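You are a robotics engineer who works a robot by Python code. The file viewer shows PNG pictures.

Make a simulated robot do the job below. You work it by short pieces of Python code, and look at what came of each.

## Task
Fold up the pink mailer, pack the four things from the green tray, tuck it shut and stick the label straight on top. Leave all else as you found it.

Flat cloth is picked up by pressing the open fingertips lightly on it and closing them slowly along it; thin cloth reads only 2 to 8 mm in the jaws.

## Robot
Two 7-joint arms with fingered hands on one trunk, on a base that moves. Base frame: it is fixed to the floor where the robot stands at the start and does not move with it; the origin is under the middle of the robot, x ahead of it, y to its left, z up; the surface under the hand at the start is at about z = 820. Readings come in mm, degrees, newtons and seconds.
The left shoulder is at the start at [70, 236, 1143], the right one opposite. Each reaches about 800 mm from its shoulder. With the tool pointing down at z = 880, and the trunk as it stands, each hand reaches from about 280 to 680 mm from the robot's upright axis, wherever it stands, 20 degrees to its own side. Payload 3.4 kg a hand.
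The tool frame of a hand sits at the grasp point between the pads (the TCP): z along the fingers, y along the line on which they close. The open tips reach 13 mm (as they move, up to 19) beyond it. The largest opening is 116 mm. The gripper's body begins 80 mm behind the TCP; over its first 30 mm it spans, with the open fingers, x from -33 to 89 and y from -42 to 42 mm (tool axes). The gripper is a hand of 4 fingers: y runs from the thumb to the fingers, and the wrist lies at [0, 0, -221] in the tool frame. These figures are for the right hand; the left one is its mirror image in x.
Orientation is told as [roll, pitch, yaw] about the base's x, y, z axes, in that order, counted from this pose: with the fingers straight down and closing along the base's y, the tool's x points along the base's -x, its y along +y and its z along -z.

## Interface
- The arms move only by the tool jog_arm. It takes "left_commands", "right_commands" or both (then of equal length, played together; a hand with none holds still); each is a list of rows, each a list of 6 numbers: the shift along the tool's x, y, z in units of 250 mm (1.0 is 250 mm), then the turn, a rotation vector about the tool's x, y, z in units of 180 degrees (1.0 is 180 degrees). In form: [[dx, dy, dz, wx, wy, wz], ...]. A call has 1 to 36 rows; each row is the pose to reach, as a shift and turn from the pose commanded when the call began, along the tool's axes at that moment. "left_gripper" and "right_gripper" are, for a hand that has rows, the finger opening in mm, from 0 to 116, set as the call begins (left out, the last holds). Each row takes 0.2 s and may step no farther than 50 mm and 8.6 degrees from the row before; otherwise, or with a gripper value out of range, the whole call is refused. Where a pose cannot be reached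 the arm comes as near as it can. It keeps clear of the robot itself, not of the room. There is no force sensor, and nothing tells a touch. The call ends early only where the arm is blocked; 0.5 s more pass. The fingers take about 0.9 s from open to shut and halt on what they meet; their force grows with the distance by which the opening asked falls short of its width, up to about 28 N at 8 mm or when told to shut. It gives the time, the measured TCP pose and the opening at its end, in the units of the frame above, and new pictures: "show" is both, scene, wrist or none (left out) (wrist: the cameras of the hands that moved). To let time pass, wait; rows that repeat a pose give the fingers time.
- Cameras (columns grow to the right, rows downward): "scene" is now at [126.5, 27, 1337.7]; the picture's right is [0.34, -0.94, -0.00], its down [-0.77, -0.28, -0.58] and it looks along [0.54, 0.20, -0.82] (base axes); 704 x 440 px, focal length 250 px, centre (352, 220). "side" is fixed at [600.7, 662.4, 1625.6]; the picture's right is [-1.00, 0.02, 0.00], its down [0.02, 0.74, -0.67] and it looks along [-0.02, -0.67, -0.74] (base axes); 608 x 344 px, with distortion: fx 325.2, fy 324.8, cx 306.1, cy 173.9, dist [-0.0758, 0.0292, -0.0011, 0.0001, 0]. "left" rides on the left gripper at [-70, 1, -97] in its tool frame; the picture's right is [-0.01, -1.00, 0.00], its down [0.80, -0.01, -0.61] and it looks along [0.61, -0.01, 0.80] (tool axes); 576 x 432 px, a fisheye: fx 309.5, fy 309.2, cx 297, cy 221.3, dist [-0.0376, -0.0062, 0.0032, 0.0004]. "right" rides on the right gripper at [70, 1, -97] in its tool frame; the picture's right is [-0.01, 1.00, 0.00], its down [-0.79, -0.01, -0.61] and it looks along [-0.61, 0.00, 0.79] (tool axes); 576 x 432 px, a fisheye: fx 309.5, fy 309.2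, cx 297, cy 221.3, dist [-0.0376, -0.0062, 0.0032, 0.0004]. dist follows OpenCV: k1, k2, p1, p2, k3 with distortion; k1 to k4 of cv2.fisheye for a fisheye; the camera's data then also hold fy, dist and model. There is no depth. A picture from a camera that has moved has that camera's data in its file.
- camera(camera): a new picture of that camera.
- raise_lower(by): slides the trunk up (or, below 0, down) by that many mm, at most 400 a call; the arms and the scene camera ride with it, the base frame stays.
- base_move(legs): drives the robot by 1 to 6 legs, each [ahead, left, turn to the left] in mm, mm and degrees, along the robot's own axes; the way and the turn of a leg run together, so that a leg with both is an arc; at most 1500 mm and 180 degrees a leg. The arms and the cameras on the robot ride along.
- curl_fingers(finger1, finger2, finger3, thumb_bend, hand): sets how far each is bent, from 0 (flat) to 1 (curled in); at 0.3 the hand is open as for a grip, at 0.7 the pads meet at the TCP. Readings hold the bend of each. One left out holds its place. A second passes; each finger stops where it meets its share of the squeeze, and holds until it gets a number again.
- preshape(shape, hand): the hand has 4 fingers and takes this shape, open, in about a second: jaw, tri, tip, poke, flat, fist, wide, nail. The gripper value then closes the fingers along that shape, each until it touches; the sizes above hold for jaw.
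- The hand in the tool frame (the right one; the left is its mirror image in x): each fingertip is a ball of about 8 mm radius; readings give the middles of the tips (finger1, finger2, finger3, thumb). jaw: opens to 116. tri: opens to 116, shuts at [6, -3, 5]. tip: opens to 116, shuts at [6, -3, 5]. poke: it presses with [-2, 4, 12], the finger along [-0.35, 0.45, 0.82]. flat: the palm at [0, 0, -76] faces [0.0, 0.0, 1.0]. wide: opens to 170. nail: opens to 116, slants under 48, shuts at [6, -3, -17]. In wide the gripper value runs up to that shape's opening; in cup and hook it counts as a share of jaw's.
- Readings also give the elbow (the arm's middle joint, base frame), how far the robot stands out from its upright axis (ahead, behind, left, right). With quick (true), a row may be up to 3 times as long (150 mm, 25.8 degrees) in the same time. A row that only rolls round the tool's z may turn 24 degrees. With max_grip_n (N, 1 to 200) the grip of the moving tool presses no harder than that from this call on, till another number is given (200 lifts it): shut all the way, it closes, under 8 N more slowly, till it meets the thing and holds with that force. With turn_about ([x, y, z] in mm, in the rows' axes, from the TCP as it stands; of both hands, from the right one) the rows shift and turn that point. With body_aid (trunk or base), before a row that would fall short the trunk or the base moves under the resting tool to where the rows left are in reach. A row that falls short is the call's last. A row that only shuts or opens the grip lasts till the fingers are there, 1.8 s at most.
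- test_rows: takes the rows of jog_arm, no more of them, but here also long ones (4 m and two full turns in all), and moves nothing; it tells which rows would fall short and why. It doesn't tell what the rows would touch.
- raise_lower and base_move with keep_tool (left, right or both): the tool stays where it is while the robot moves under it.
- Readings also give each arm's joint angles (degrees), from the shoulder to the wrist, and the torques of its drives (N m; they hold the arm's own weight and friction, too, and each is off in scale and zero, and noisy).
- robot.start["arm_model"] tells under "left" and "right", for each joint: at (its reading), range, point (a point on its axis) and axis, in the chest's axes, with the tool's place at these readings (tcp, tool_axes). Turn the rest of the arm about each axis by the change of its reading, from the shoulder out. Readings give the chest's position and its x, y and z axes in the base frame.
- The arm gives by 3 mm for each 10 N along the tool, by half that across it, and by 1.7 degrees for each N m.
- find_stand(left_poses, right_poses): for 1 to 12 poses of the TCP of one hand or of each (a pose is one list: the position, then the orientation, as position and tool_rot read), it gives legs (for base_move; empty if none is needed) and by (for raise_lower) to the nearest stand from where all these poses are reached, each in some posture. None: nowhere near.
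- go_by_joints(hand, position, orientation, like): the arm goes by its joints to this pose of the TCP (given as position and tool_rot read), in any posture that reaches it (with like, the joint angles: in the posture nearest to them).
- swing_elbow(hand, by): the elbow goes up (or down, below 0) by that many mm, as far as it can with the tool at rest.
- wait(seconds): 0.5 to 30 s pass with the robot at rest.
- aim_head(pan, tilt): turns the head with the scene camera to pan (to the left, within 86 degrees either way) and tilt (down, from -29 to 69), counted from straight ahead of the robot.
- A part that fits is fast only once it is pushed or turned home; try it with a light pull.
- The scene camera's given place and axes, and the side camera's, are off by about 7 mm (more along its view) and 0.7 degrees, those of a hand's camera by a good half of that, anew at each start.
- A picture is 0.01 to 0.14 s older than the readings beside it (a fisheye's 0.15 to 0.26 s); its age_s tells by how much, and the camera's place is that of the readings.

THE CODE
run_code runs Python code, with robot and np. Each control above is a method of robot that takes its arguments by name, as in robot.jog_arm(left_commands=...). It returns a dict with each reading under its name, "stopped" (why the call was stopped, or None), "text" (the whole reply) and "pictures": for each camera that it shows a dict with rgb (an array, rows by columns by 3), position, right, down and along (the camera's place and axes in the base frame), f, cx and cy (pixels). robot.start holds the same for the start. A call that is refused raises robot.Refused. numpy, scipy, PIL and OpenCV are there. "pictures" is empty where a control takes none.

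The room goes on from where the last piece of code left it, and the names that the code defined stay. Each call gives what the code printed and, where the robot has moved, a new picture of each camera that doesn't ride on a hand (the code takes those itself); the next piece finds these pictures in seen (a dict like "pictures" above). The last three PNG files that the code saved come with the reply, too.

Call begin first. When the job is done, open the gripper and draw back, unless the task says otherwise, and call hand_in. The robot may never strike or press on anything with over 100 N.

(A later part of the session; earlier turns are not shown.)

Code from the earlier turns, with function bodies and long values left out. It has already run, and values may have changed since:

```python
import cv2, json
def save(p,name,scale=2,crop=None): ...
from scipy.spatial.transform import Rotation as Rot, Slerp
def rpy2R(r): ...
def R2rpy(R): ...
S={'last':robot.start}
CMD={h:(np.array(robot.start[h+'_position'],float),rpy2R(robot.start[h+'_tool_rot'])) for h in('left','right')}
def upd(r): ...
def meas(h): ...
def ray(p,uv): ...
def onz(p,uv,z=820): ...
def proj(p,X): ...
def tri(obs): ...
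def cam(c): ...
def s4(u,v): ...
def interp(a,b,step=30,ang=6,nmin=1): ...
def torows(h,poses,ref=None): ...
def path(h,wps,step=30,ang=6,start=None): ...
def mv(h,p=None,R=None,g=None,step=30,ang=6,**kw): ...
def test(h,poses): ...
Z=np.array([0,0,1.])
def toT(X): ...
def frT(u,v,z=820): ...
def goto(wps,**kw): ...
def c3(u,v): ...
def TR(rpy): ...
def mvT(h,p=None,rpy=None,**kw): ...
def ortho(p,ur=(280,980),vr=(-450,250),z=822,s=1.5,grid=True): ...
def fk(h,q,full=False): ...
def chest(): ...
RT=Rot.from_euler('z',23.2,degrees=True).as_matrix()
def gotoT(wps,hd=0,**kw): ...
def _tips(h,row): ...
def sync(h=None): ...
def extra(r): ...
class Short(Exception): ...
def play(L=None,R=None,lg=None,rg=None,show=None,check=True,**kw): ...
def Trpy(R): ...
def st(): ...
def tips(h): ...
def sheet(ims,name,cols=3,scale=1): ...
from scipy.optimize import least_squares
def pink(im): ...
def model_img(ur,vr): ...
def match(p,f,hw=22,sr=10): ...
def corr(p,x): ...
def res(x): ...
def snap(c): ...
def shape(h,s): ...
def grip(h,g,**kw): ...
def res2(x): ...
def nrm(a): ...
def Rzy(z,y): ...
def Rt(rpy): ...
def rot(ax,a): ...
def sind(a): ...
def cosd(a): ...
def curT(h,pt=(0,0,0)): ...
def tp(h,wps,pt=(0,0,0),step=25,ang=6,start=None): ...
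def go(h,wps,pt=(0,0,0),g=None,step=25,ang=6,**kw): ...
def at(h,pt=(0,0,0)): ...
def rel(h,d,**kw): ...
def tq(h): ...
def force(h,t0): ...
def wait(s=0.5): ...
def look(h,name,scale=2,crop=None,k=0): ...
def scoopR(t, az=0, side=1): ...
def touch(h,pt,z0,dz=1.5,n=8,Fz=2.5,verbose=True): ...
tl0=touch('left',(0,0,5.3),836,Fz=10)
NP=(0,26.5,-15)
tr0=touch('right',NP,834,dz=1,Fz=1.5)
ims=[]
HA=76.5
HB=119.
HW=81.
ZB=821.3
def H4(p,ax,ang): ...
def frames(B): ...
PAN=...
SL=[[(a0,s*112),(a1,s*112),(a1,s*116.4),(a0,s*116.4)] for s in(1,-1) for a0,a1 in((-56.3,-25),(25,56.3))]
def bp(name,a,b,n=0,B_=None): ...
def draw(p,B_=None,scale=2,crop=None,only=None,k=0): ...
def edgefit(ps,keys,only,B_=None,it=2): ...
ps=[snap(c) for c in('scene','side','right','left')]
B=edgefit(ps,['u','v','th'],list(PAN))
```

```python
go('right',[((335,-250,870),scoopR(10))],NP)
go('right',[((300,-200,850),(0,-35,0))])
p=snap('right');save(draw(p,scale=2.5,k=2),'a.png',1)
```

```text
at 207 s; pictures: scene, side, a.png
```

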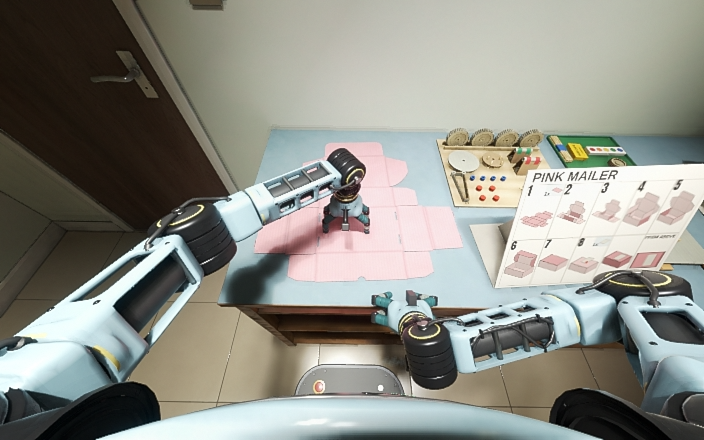

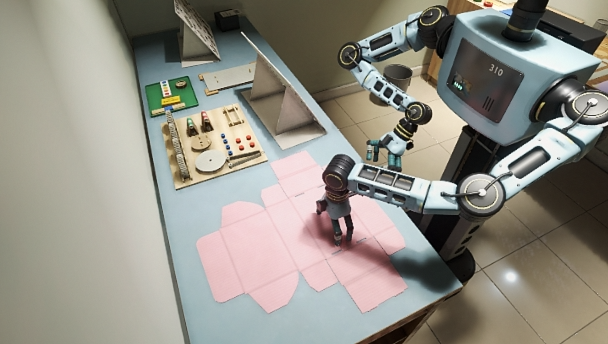

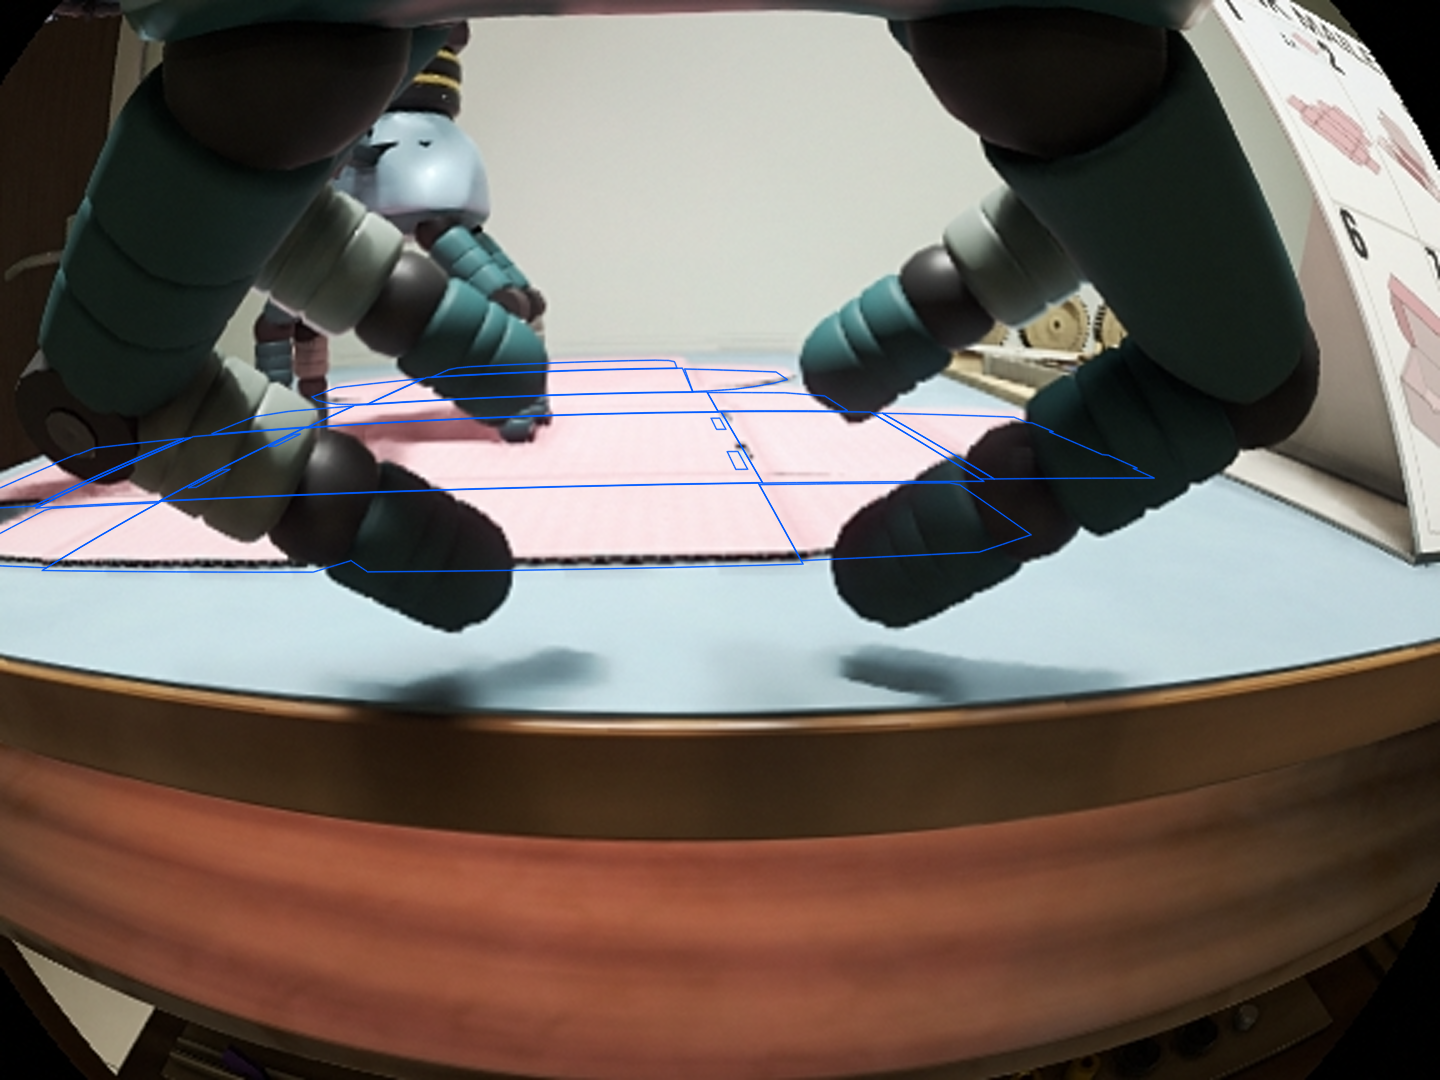

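```python
def bT(B_=None): return frames(B_ or B)['base']
def b2T(p): T=bT();return T[:3,:3]@np.array(p,float)+T[:3,3]
def bR(R): return bT()[:3,:3]@R
def T2b(p): T=bT();return (np.array(p)-T[:3,3])@T[:3,:3]
def gb(h,wps,pt=(0,0,0),**kw):
    """waypoints in the blank frame (z counted from the base's mid-thickness)"""
    return go(h,pb(wps),pt,**kw)
def pb(wps): return [(None if p is None else b2T(p),None if R is None else bR(rpy2R(R) if np.ndim(R)==1 else R)) for p,R in wps]
B['u']=517;B['v']=-107.5
rel('left',(0,0,-3));print(force('left',tl0))
go('right',[((320,-190,880),(0,0,30)),((340,-170,850),scoopR(15))],NP)
gb('right',[((-172,-50,12),scoopR(15))],NP)
tr0=touch('right',NP,832,dz=1,Fz=1.5)
z0=T2b(curT('right',NP)[0])[2];print(z0)
for a in (-163,-160,-157,-155,-153):
    gb('right',[((a,-50,z0),None)],NP,step=5);F=force('right',tr0);print(a,T2b(at('right',NP)).round(1),F)
    if F[0]<-7:break
c=np.array([-HA,-50,0.]);p0=np.array([a,-50,z0])
wps=[(c+rot((0,1,0),t)@(p0-c),rot((0,1,0),t)@scoopR(15)) for t in np.arange(4,45,4)]
r=gb('right',wps,NP,step=50,ang=8)
print(T2b(at('right',NP)).round(1),force('right',tr0),force('left',tl0))
look('right','a.png',1.5)
```

```text
[ 3.3 -0.5 19. ]
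right 831 [ 349.  -165.6  832. ] [-0.1 -0.1  0.8]
right 830 [ 348.1 -166.7  832.5] [ 0.4  1.8 -0.5]
right 829 [ 347.8 -165.9  829.3] [ 0.3 -0.1  0.4]
right 828 [ 347.6 -165.9  829. ] [0.  2.1 1.2]
right 827 [ 347.  -166.6  827.8] [-0.1  1.7  3. ]
5.7000000000000455
-163 [-164.1  -49.4    8.6] [-3.  -0.3  5. ]
-160 [-159.7  -51.6    9.7] [-5.1  0.5  6. ]
-157 [-159.4  -51.3    9.3] [-8.3 -1.8  7.6]
[-130.2  -49.4   59.1] [-3.5  0.8 -4.4] [ 0.1 -1.3 20.4]
at 222 s; pictures: scene, side, a.png
```

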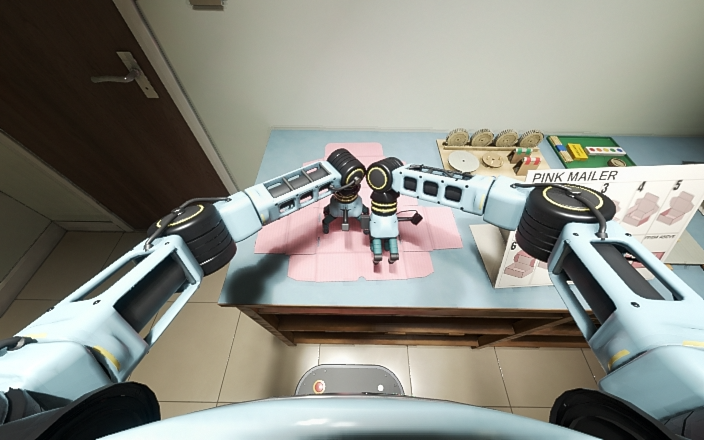

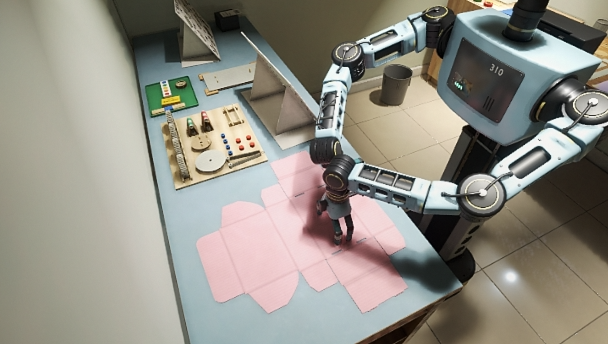

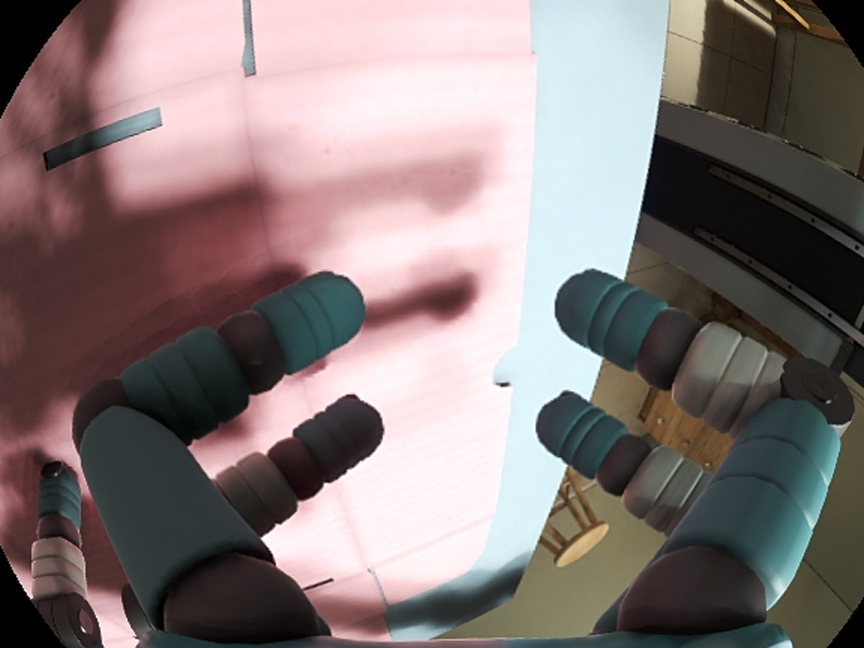

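```python
go('right',[((380,-260,930),(0,0,60)),((380,-330,1000),(0,0,30))])
rel('left',(0,0,3));print(force('left',tl0))
B=edgefit([snap('scene'),snap('side')],['u','v','th'],list(PAN));print([round(B[k],1) for k in('u','v','th')])
def drag(h,u,v,th,step=10):
    p,R=curT(h);pbk=T2b(p);Rb=bT()[:3,:3].T@R
    B.update(u=u,v=v,th=th)
    return go(h,[(b2T(pbk),bR(Rb))],step=step,ang=3)
drag('left',410,-8,0)
print(force('left',tl0))
ps=[snap('scene'),snap('side')]
b=edgefit(ps,['u','v','th'],['base','K','KL','KR','lid','T','WL','WR','R','R2','L']);print([round(b[k],1) for k in('u','v','th')])
sheet([draw(ps[0],b,scale=3,crop=(170,140,430,330)),draw(ps[1],b,scale=3,crop=(220,154,480,344))],'a.png',2)
```

```text
[ 0.5 -1.4 14.7]
[np.float64(518.6), np.float64(-107.1), np.float64(2.9)]
[ 7.6 -8.7 11.1]
[np.float64(442.5), np.float64(-30.4), np.float64(-1.1)]
at 229 s; pictures: scene, side, a.png
```

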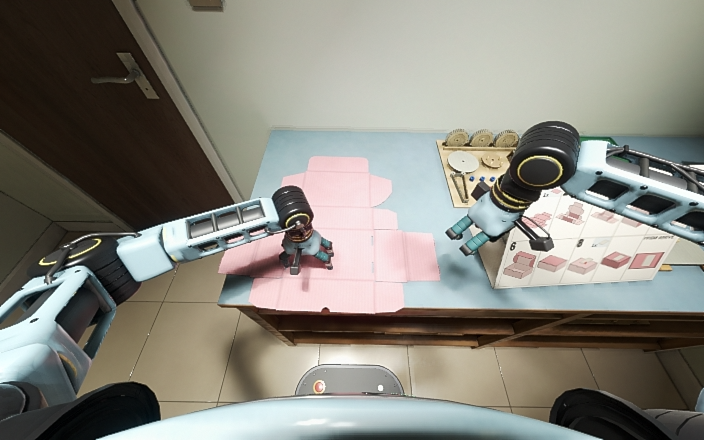

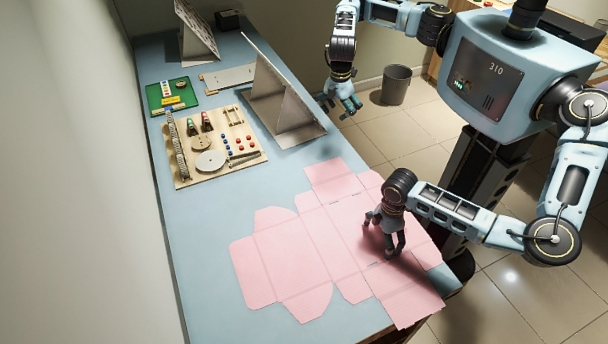

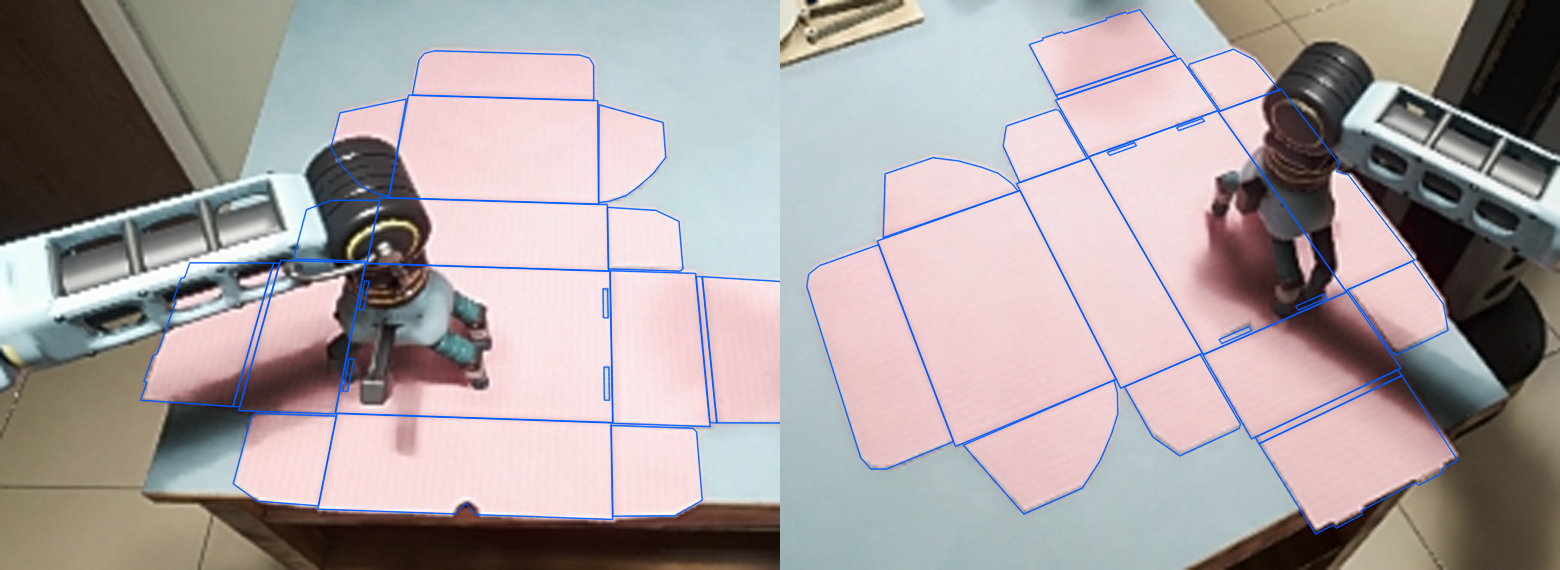

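```python
B=b
rel('left',(0,0,25))
gb('left',[((25,-15,35),(0,0,180))],(0,0,5.3))
tl0=touch('left',(0,0,5.3),832,Fz=7,verbose=False)
drag('left',B['u']-48,B['v']+30,0.3,step=5)
rel('left',(0,0,60))
ps=[snap('scene'),snap('side')]
B['u']+=10;B['v']-=6
B=edgefit(ps,['u','v','th'],['base','K','KL','KR','lid','T','WL','WR','R','R2']);print([round(B[k],1) for k in('u','v','th')])
sheet([draw(ps[0],scale=3,crop=(170,140,430,330)),draw(ps[1],scale=3,crop=(220,154,480,344))],'a.png',2)
```

```text
[np.float64(426.2), np.float64(-19.3), np.float64(-1.4)]
at 240 s; pictures: scene, side, a.png
```

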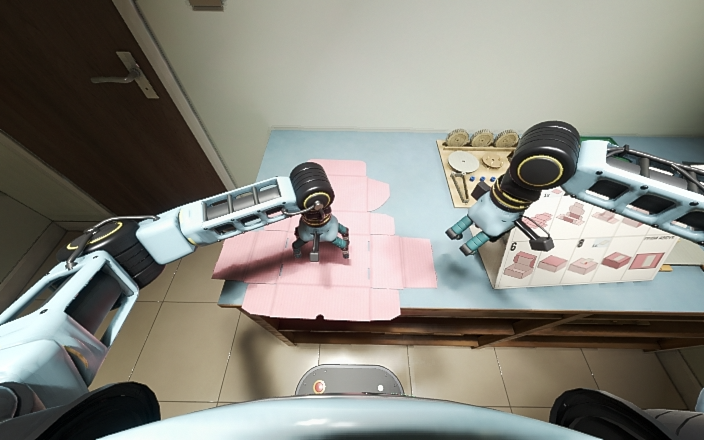

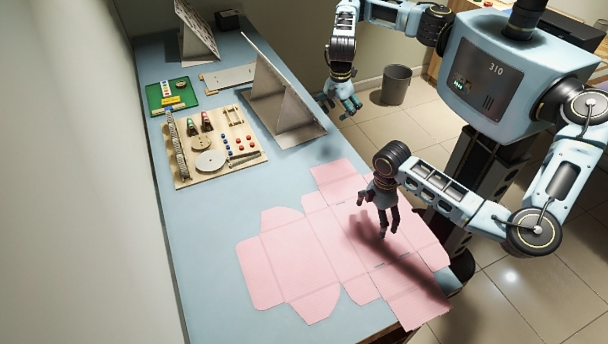

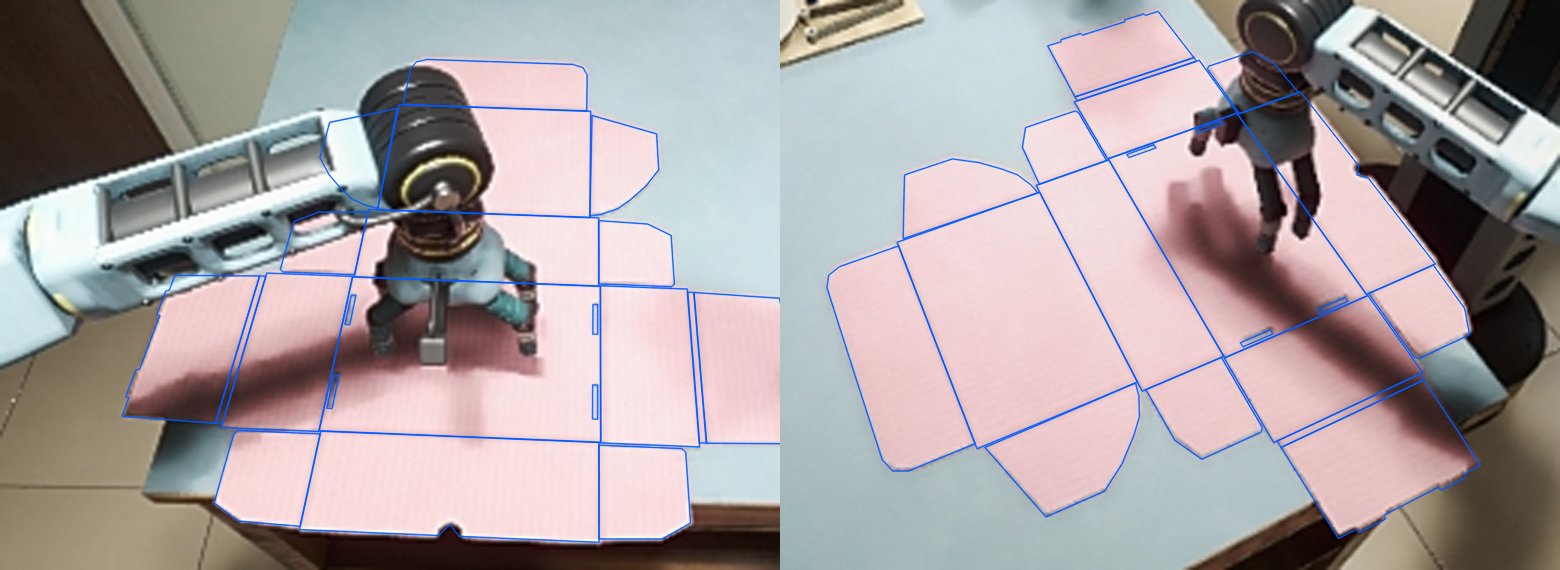

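```python
p=snap('right');tp0,tR0=p['tool']
def ontool(p,uv,x):
    tp0,tR0=p['tool'];o=tR0.T@(p['position']-tp0);d=tR0.T@ray(p,uv)[0];return (o+d*(x-o[0])/d[0]).round(1)
for n,uv,x in [('MCP',(115,30),19),('PIP',(62,187),30),('tip',(105,255),19),('n48 PIP',(36,175),30),('n48 DIP',(129,205),19),('n48 tip',(181,232),19),('j20 PIP',(96,201),30),('j20 DIP',(174,236),19),('j20 tip',(221,261),19)]:
    print(n,ontool(p,(575-uv[0],431-uv[1]),x))
def curl(h,**kw): return upd(robot.curl_fingers(hand=h,**kw))
go('right',[((330,-260,1000),(0,0,30))])
shape('right','jaw')
ims=[]
for kw in [dict(finger1=.3,finger2=.3,finger3=1,thumb_bend=1),dict(finger1=.45,finger2=.45),dict(finger1=.6,finger2=.6,finger3=0,thumb_bend=0)]:
    r=curl('right',**kw);wait(0.5);print(S['last']['right_bend'],S['last']['right_fingertips'],extra(r));ims.append(snap('right')['rgb'][::-1,::-1])
sheet(ims,'a.png',3)
```

```text
MCP [ 19.   24.6 -79.9]
PIP [ 30.   44.  -52.6]
tip [19.  61.1 -2.5]
n48 PIP [ 30.   49.9 -56.9]
n48 DIP [ 19.   37.5 -32.2]
n48 tip [ 19.   25.3 -19.2]
j20 PIP [ 30.   36.6 -47.5]
j20 DIP [ 19.   28.1 -16.9]
j20 tip [19.  15.8 -1.5]
[0.3, 0.29, 0.81, 1.0] [[19.0, 66.7, 5.0], [-19.3, 66.1, 5.3], [-18.8, 11.4, -5.4], [18.8, 24.9, -22.9]] {}
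[0.45, 0.45, 0.96, 1.0] [[18.4, 43.8, 5.6], [-19.1, 44.6, 4.3], [-19.0, 21.6, -35.2], [18.8, 24.9, -22.9]] {}
[0.6, 0.6, 0.47, 0.05] [[18.7, 22.7, 5.3], [-18.8, 22.2, 5.3], [-18.1, -40.2, 3.3], [18.6, -92.1, -11.5]] {}
at 248 s; pictures: scene, side, a.png
```

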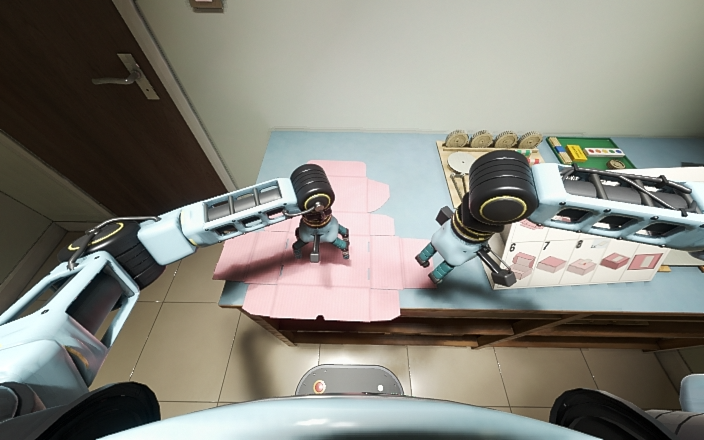

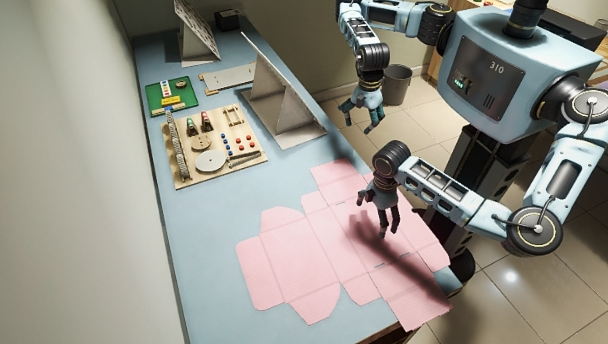

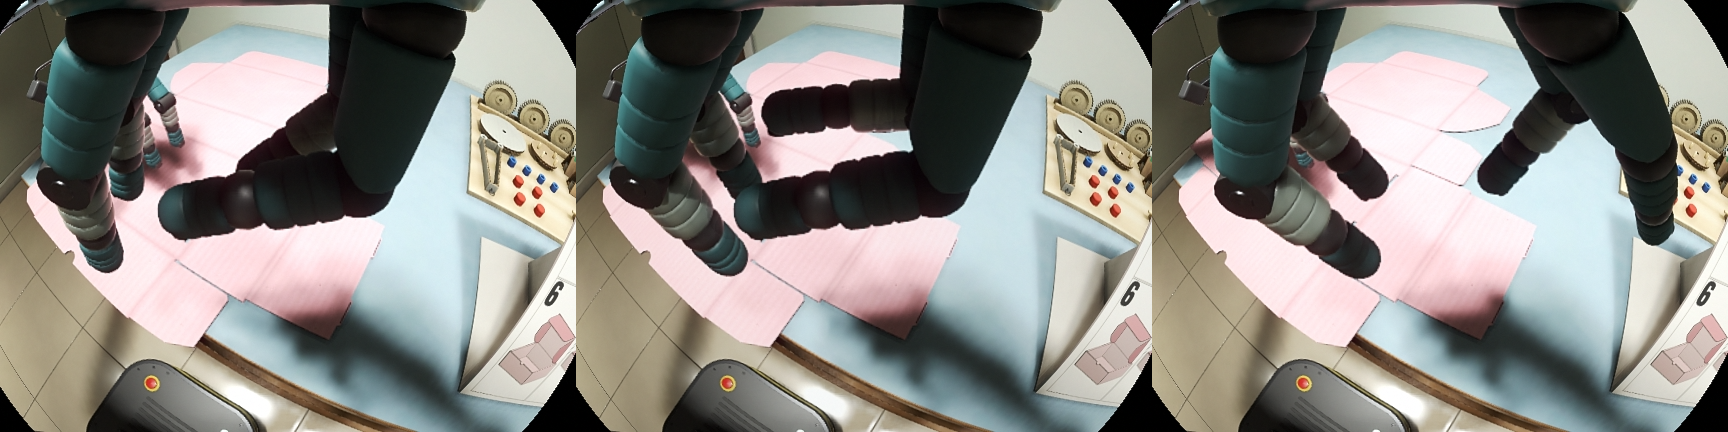

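```python
shape('right','jaw');grip('right',60)
go('left',[((440,60,960),(0,0,90)),((440,80,960),(0,0,0))],g=40)
r=gotoT([(-115,-90),(-115,-20)])
r=upd(robot.raise_lower(by=-30));sync()
ps=[snap('scene'),snap('side')]
B=edgefit(ps,['u','v','th'],['base','K','KL','KR','lid','T','WL','WR','R','R2']);print([round(B[k],1) for k in('u','v','th')])
gb('left',[((35,50,60),(0,0,0)),((35,50,25),None)],(0,0,5.3))
tl0=touch('left',(0,0,5.3),835,Fz=10,verbose=False)
P60=(0,38,5.3)
gb('right',[((-200,-120,100),scoopR(30)),((-195,-65,20),scoopR(60)),((-190,-65,-18),None),((-146,-65,-18),None)],P60)
st();print(tips('right').round(1))
save(draw(snap('right'),scale=1.5),'a.png',1)
```

```text
Traceback (most recent call last):
  File "code34", line 3, in <module>
    go('left',[((440,60,960),(0,0,90)),((440,80,960),(0,0,0))],g=40)
    ~~^^^^^^^^^^^^^^^^^^^^^^^^^^^^^^^^^^^^^^^^^^^^^^^^^^^^^^^^^^^^^^
  File "code21", line 21, in go
    return play(L=ps,lg=g,**kw) if h=='left' else play(R=ps,rg=g,**kw)
           ~~~~^^^^^^^^^^^^^^^^
  File "code14", line 25, in play
    if 'every row is in reach' not in t: raise Short('chunk %d: '%i+' | '.join(l for l in t['text'].split('\n') if 'fingertips at' not in l))
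                                         ^^^^^^^^^^^^^^^^^^^^^^^^^^^^^^^^^^^^^^^^^^^^^^^^^^^^^^^^^^^^^^^^^^^^^^^^^^^^^^^^^^^^^^^^^^^^^^^^^^^^
Short: chunk 0: left hand would fall short: row 31 (row 31: joint 6, 7 at its end (1 is at the shoulder); short by 1.0 mm and 147.0 degrees; another posture of the arm reaches the last pose; with body_aid the robot looks for a place from which the rows are in reach)
at 251 s; pictures: scene, side
```

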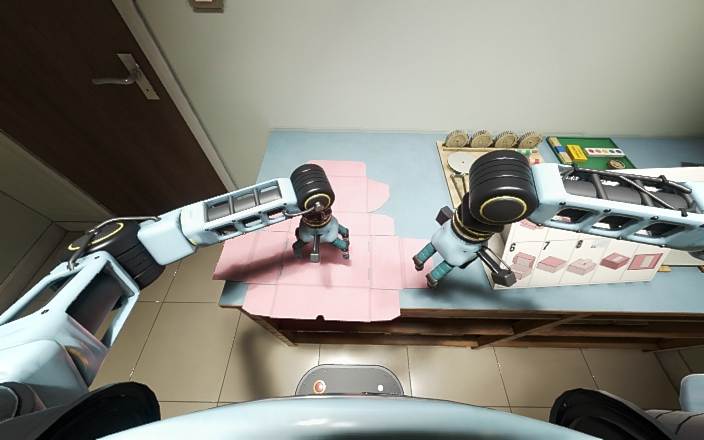

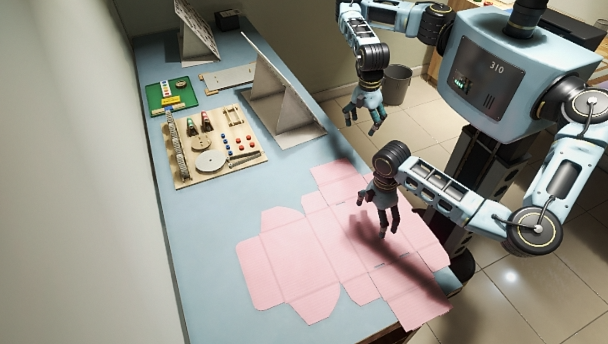

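```python
def angd(Ra,Rb): return np.degrees(np.linalg.norm(Rot.from_matrix(Ra.T@Rb).as_rotvec()))
def play(L=None,R=None,lg=None,rg=None,show=None,check=True,**kw):
    if L is None and lg is not None: L=[CMD['left']]
    if R is None and rg is not None: R=[CMD['right']]
    n=max(len(L or []),len(R or []))
    if L: L=L+[L[-1]]*(n-len(L))
    if R: R=R+[R[-1]]*(n-len(R))
    i=0
    while i<n:
        j=i+1
        while j<n and j-i<36 and all(angd(CMD[h][1],P[j][1])<150 for h,P in(('left',L),('right',R)) if P): j+=1
        a={}
        if L: a['left_commands']=torows('left',L[i:j])
        if R: a['right_commands']=torows('right',R[i:j])
        if check:
            t=robot.test_rows(**a)
            if 'every row is in reach' not in t: raise Short('chunk %d/%d: '%(i,n)+' | '.join(l for l in t['text'].split('\n') if 'fingertips at' not in l))
        a.update(kw)
        if i==0:
            if lg is not None:a['left_gripper']=float(lg)
            if rg is not None:a['right_gripper']=float(rg)
        if show and j>=n:a['show']=show
        r=upd(robot.jog_arm(**a))
        if L: CMD['left']=L[j-1]
        if R: CMD['right']=R[j-1]
        e=extra(r)
        if r['stopped'] or e:
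            print('NOTE',r['stopped'],e)
            if r['stopped'] or any('reach' in k for k in e):
                sync(); raise Short('stopped')
        i=j
    return r
go('left',[((440,60,960),(0,0,90)),((440,80,960),(0,0,0))],g=40)
r=gotoT([(-115,-90),(-115,-20)])
r=upd(robot.raise_lower(by=-30));sync()
ps=[snap('scene'),snap('side')]
B=edgefit(ps,['u','v','th'],['base','K','KL','KR','lid','T','WL','WR','R','R2']);print([round(B[k],1) for k in('u','v','th')])
gb('left',[((35,50,60),(0,0,0)),((35,50,25),None)],(0,0,5.3))
tl0=touch('left',(0,0,5.3),835,Fz=10,verbose=False)
P60=(0,38,5.3)
gb('right',[((-200,-120,100),scoopR(30)),((-195,-65,20),scoopR(60)),((-190,-65,-18),None),((-146,-65,-18),None)],P60)
st();print(tips('right').round(1))
save(draw(snap('right'),scale=1.5),'a.png',1)
```

```text
[np.float64(426.2), np.float64(-19.3), np.float64(-1.4)]
left [462.9  28.9 837.3] [ 0.   0.  -1.2] jaw 39.8 err [ 0.5 -0.9  6. ] q [  71    3  -83   43 -107   80  -51] elb [ 216.  203. 1116.]
right [291.2 -81.6 839.9] [-60.   -0.1  88.4] jaw 60.1 err [-1.8 -0.6  1. ] q [  74   15 -132  119    2  -99  -49] elb [ 206. -312. 1112.]
t 273.4 base [-116.  -21.] -0.1 chest z 1201.5
[[ 275.5 -100.   803.5]
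 [ 276.4  -62.1  804.6]
 [ 315.5  -62.8  870.3]
 [ 314.1 -100.7  870.4]]
at 273 s; pictures: scene, side, a.png
```

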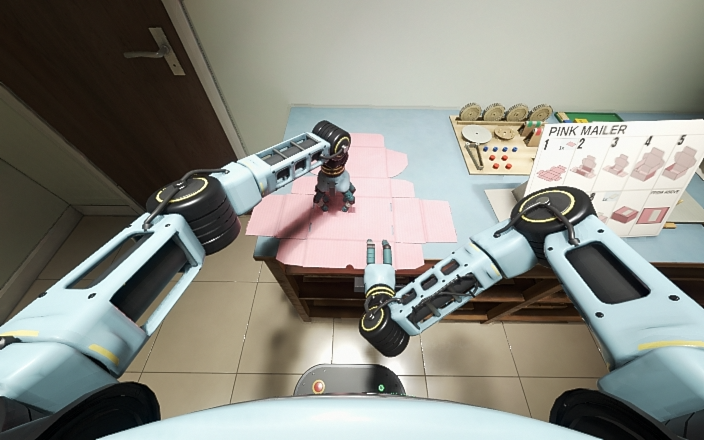

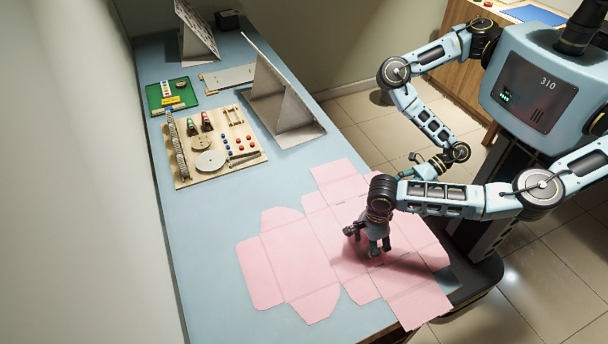

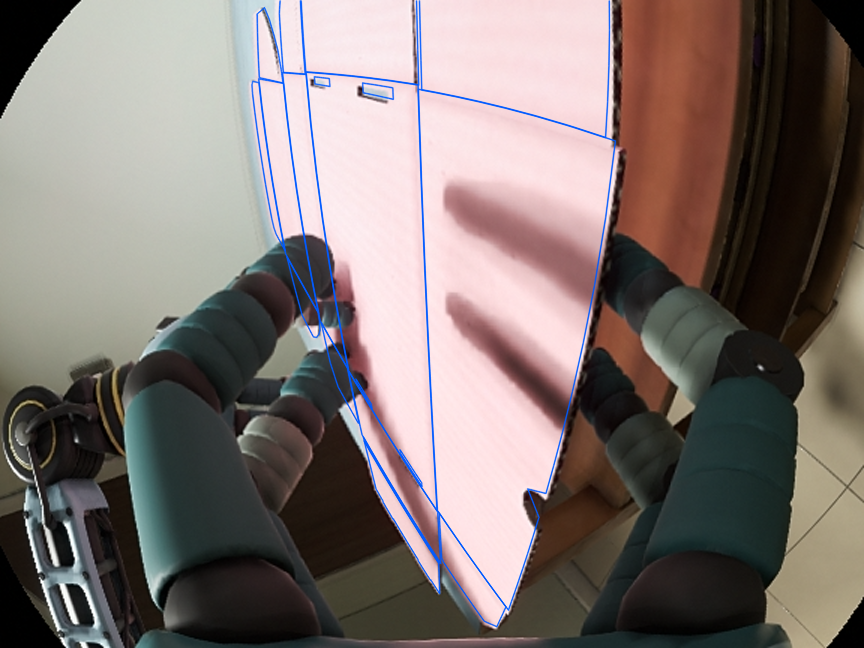

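```python
def fw(th,r=62,b=-65,off=10): return np.array([-HA-r*cosd(th)-off*sind(th),b,r*sind(th)-off*cosd(th)])
tr0=tq('right')
gb('right',[((-146,-65,12),None)]+[(fw(t),scoopR(60)) for t in (25,35,45)],P60,step=10)
print(force('right',tr0),force('left',tl0))
gb('right',[(fw(t),scoopR(60-(t-45)*0.3)) for t in range(55,111,8)],P60,step=10)
print(force('right',tr0),force('left',tl0))
B['F']=111
im1=draw(snap('right'),scale=1.4,k=1)
gb('right',[(fw(t,off=14),scoopR(45)) for t in range(100,39,-10)],P60,step=10)
wait(1)
p=snap('right')
B['F']=80
sheet([im1,draw(p,scale=1.4,k=1)],'a.png',2)
```

```text
[-5.7 -2.  -4.3] [ 3.1  0.2 12.7]
[-8.3 -2.4 -4.3] [ 2.7 -0.8  9.6]
at 282 s; pictures: scene, side, a.png
```

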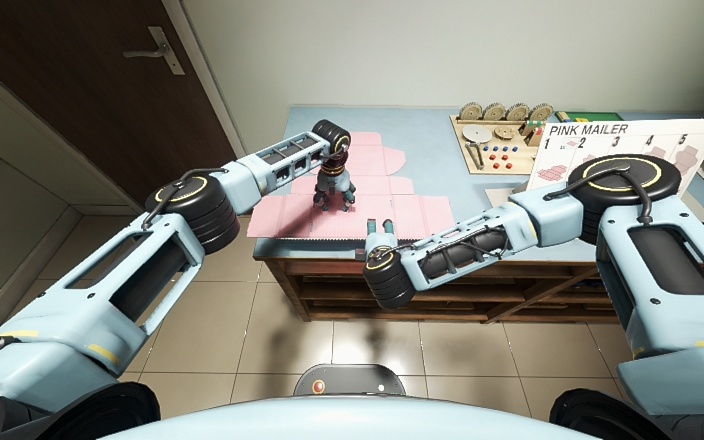

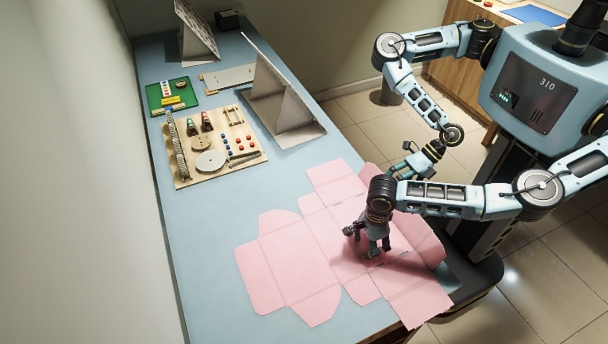

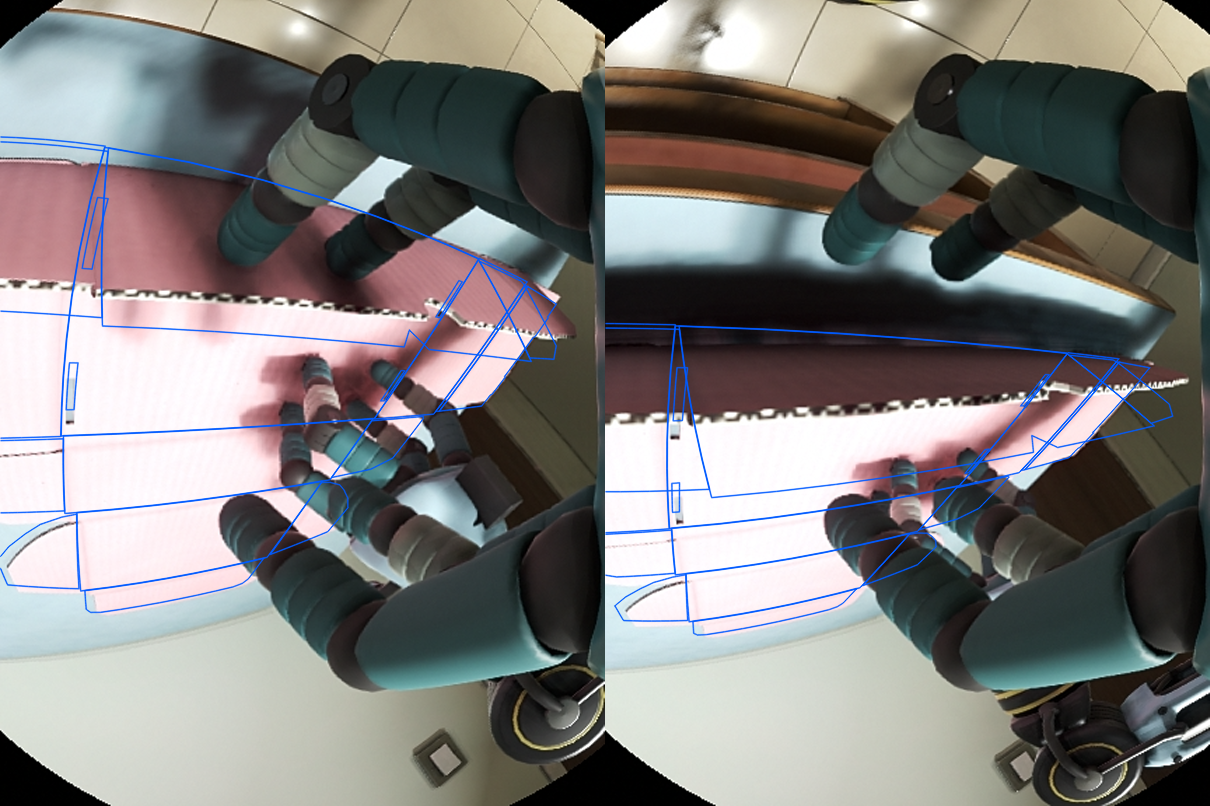

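```python
ps=[snap('scene'),snap('side')]
B['u']+=8
B=edgefit(ps,['u','v','th'],['K','KL','KR','lid','T','WL','WR','R2']);print([round(B[k],1) for k in('u','v','th')])
def fitpts(obs,keys,B_=None,verbose=True):
    """obs: (pic, panel, point or (point,point), uv)"""
    b=dict(B_ or B)
    def rs(x):
        b.update(zip(keys,x));F=frames(b);o=[]
        for p,n,P,uv in obs:
            P=np.array(P,float);d=ray(p,uv)[0]@RT;c=toT(p['position'])
            w=lambda q:(F[n]@np.r_[q,np.zeros(3-len(q)),1])[:3]
            if P.ndim==1:
                e=w(P)-c;o+=list(e-d*(e@d))
            else:
                A=w(P[0]);o.append(nrm(np.cross(d,w(P[1])-A))@(A-c))
        return np.r_[o,(x-x0)*1e-3]
    x0=np.array([b[k] for k in keys],float);so=least_squares(rs,x0);b.update(zip(keys,so.x))
    if verbose:print({k:round(float(b[k]),1) for k in keys},'res',np.round(so.fun[:-len(keys)],1))
    return b
def unrot(p,uv,scale,k,crop=(0,0,576,432)):
    x,y=(np.array(uv,float)+.5)/scale-.5;w=crop[2]-crop[0];h=crop[3]-crop[1]
    x,y={0:(x,y),1:(w-1-y,x),2:(w-1-x,h-1-y),3:(y,h-1-x)}[k%4]
    return (x+crop[0],y+crop[1])
FTOP=((-156.5,-100),(-156.5,100))
B=fitpts([(p,'F',FTOP,unrot(p,(800-605,413),1.4,1)),(p,'F',FTOP,unrot(p,(1000-605,399),1.4,1))],['F'])
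sheet([draw(p,scale=1.4,k=3),draw(ps[1],scale=3,crop=(220,154,480,344))],'a.png',2)
```

```text
[np.float64(430.9), np.float64(-21.7), np.float64(0.8)]
{'F': 60.8} res [-0.  0.]
at 282 s; pictures: a.png
```

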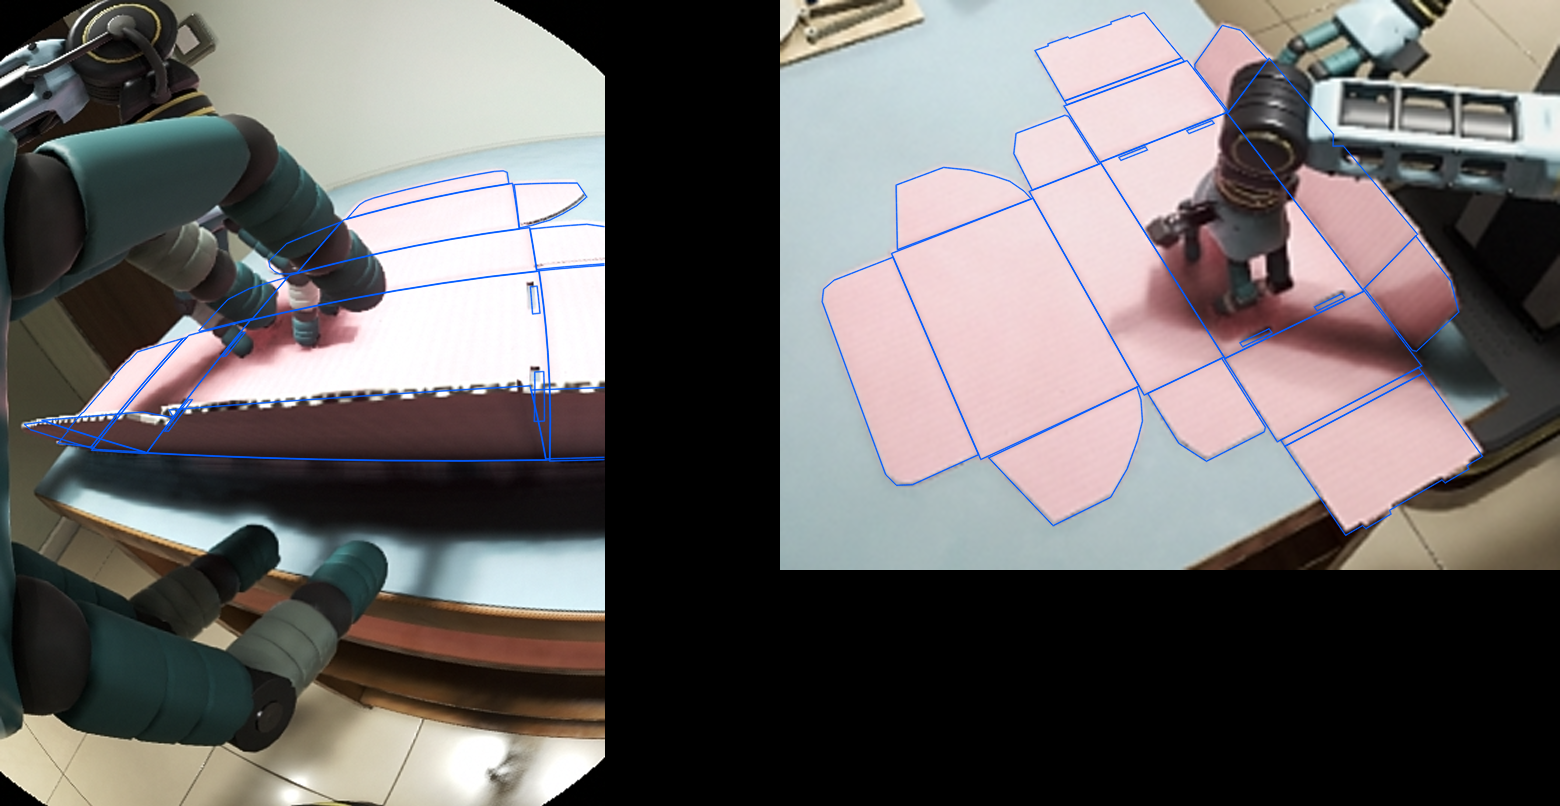

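```python
rel('left',(0,0,-2.5))
def fold_front(T,r=66):
    gb('right',[(fw(t,r),scoopR(np.interp(t,[50,130],[45,25]))) for t in np.linspace(50,T,11)],P60,step=12)
    p1=snap('right')
    gb('right',[(fw(t,r,off=12),scoopR(np.interp(t,[50,130],[45,25]))) for t in np.linspace(T-8,62,7)],P60,step=12)
    wait(0.5)
    return p1,snap('right')
p1,p2=fold_front(131)
ps=[snap('scene'),snap('side')]
B=edgefit(ps,['u','v','th'],['K','KL','KR','lid','T','WL','WR','R2']);print([round(B[k],1) for k in('u','v','th')])
sheet([draw(p1,dict(B,F=128),scale=1.5,k=3),draw(p2,dict(B,F=90),scale=1.5,k=3)],'a.png',2)
```

```text
[np.float64(431.1), np.float64(-22.0), np.float64(0.9)]
at 289 s; pictures: scene, side, a.png
```

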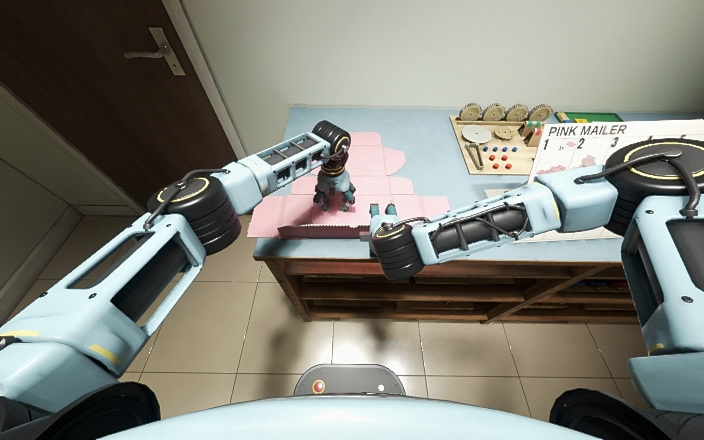

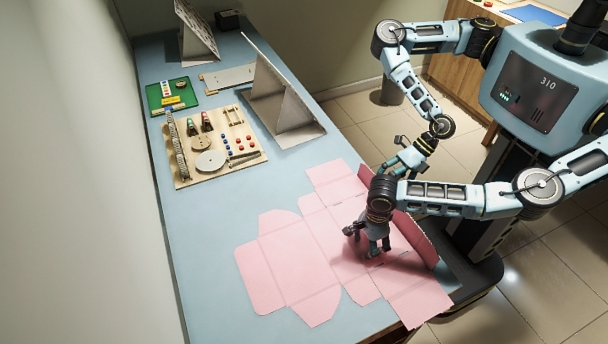

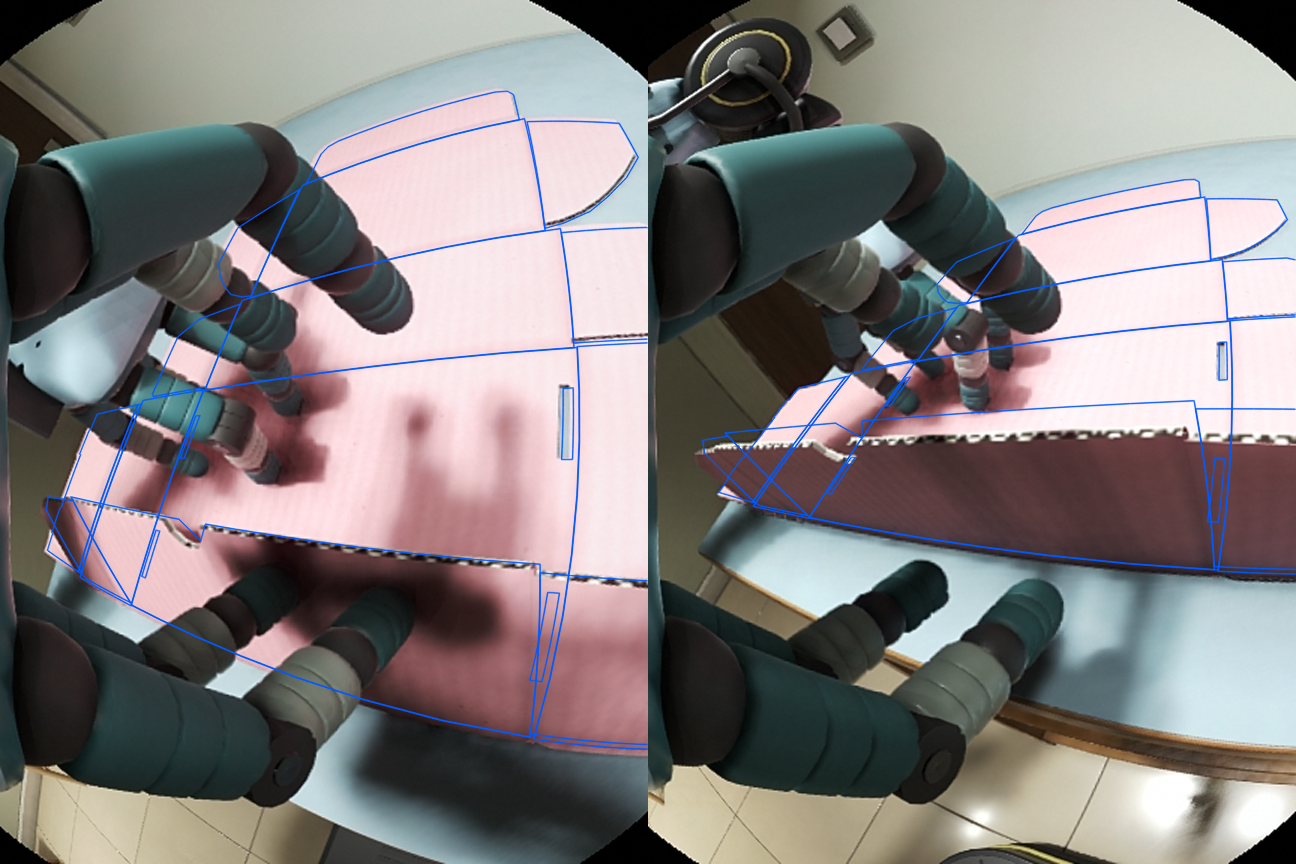

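```python
b=fitpts([(p2,'F',FTOP,unrot(p2,(1000-648,437),1.5,3)),(p2,'F',FTOP,unrot(p2,(1150-648,432),1.5,3))],['F'])
B=b
wait(10);p3=snap('right')
sheet([draw(p2,scale=3,k=3,crop=(230,0,430,300)),draw(p3,scale=3,k=3,crop=(230,0,430,300))],'a.png',2)
```

```text
{'F': 83.4} res [ 0.1 -0.1]
at 299 s; pictures: scene, side, a.png
```

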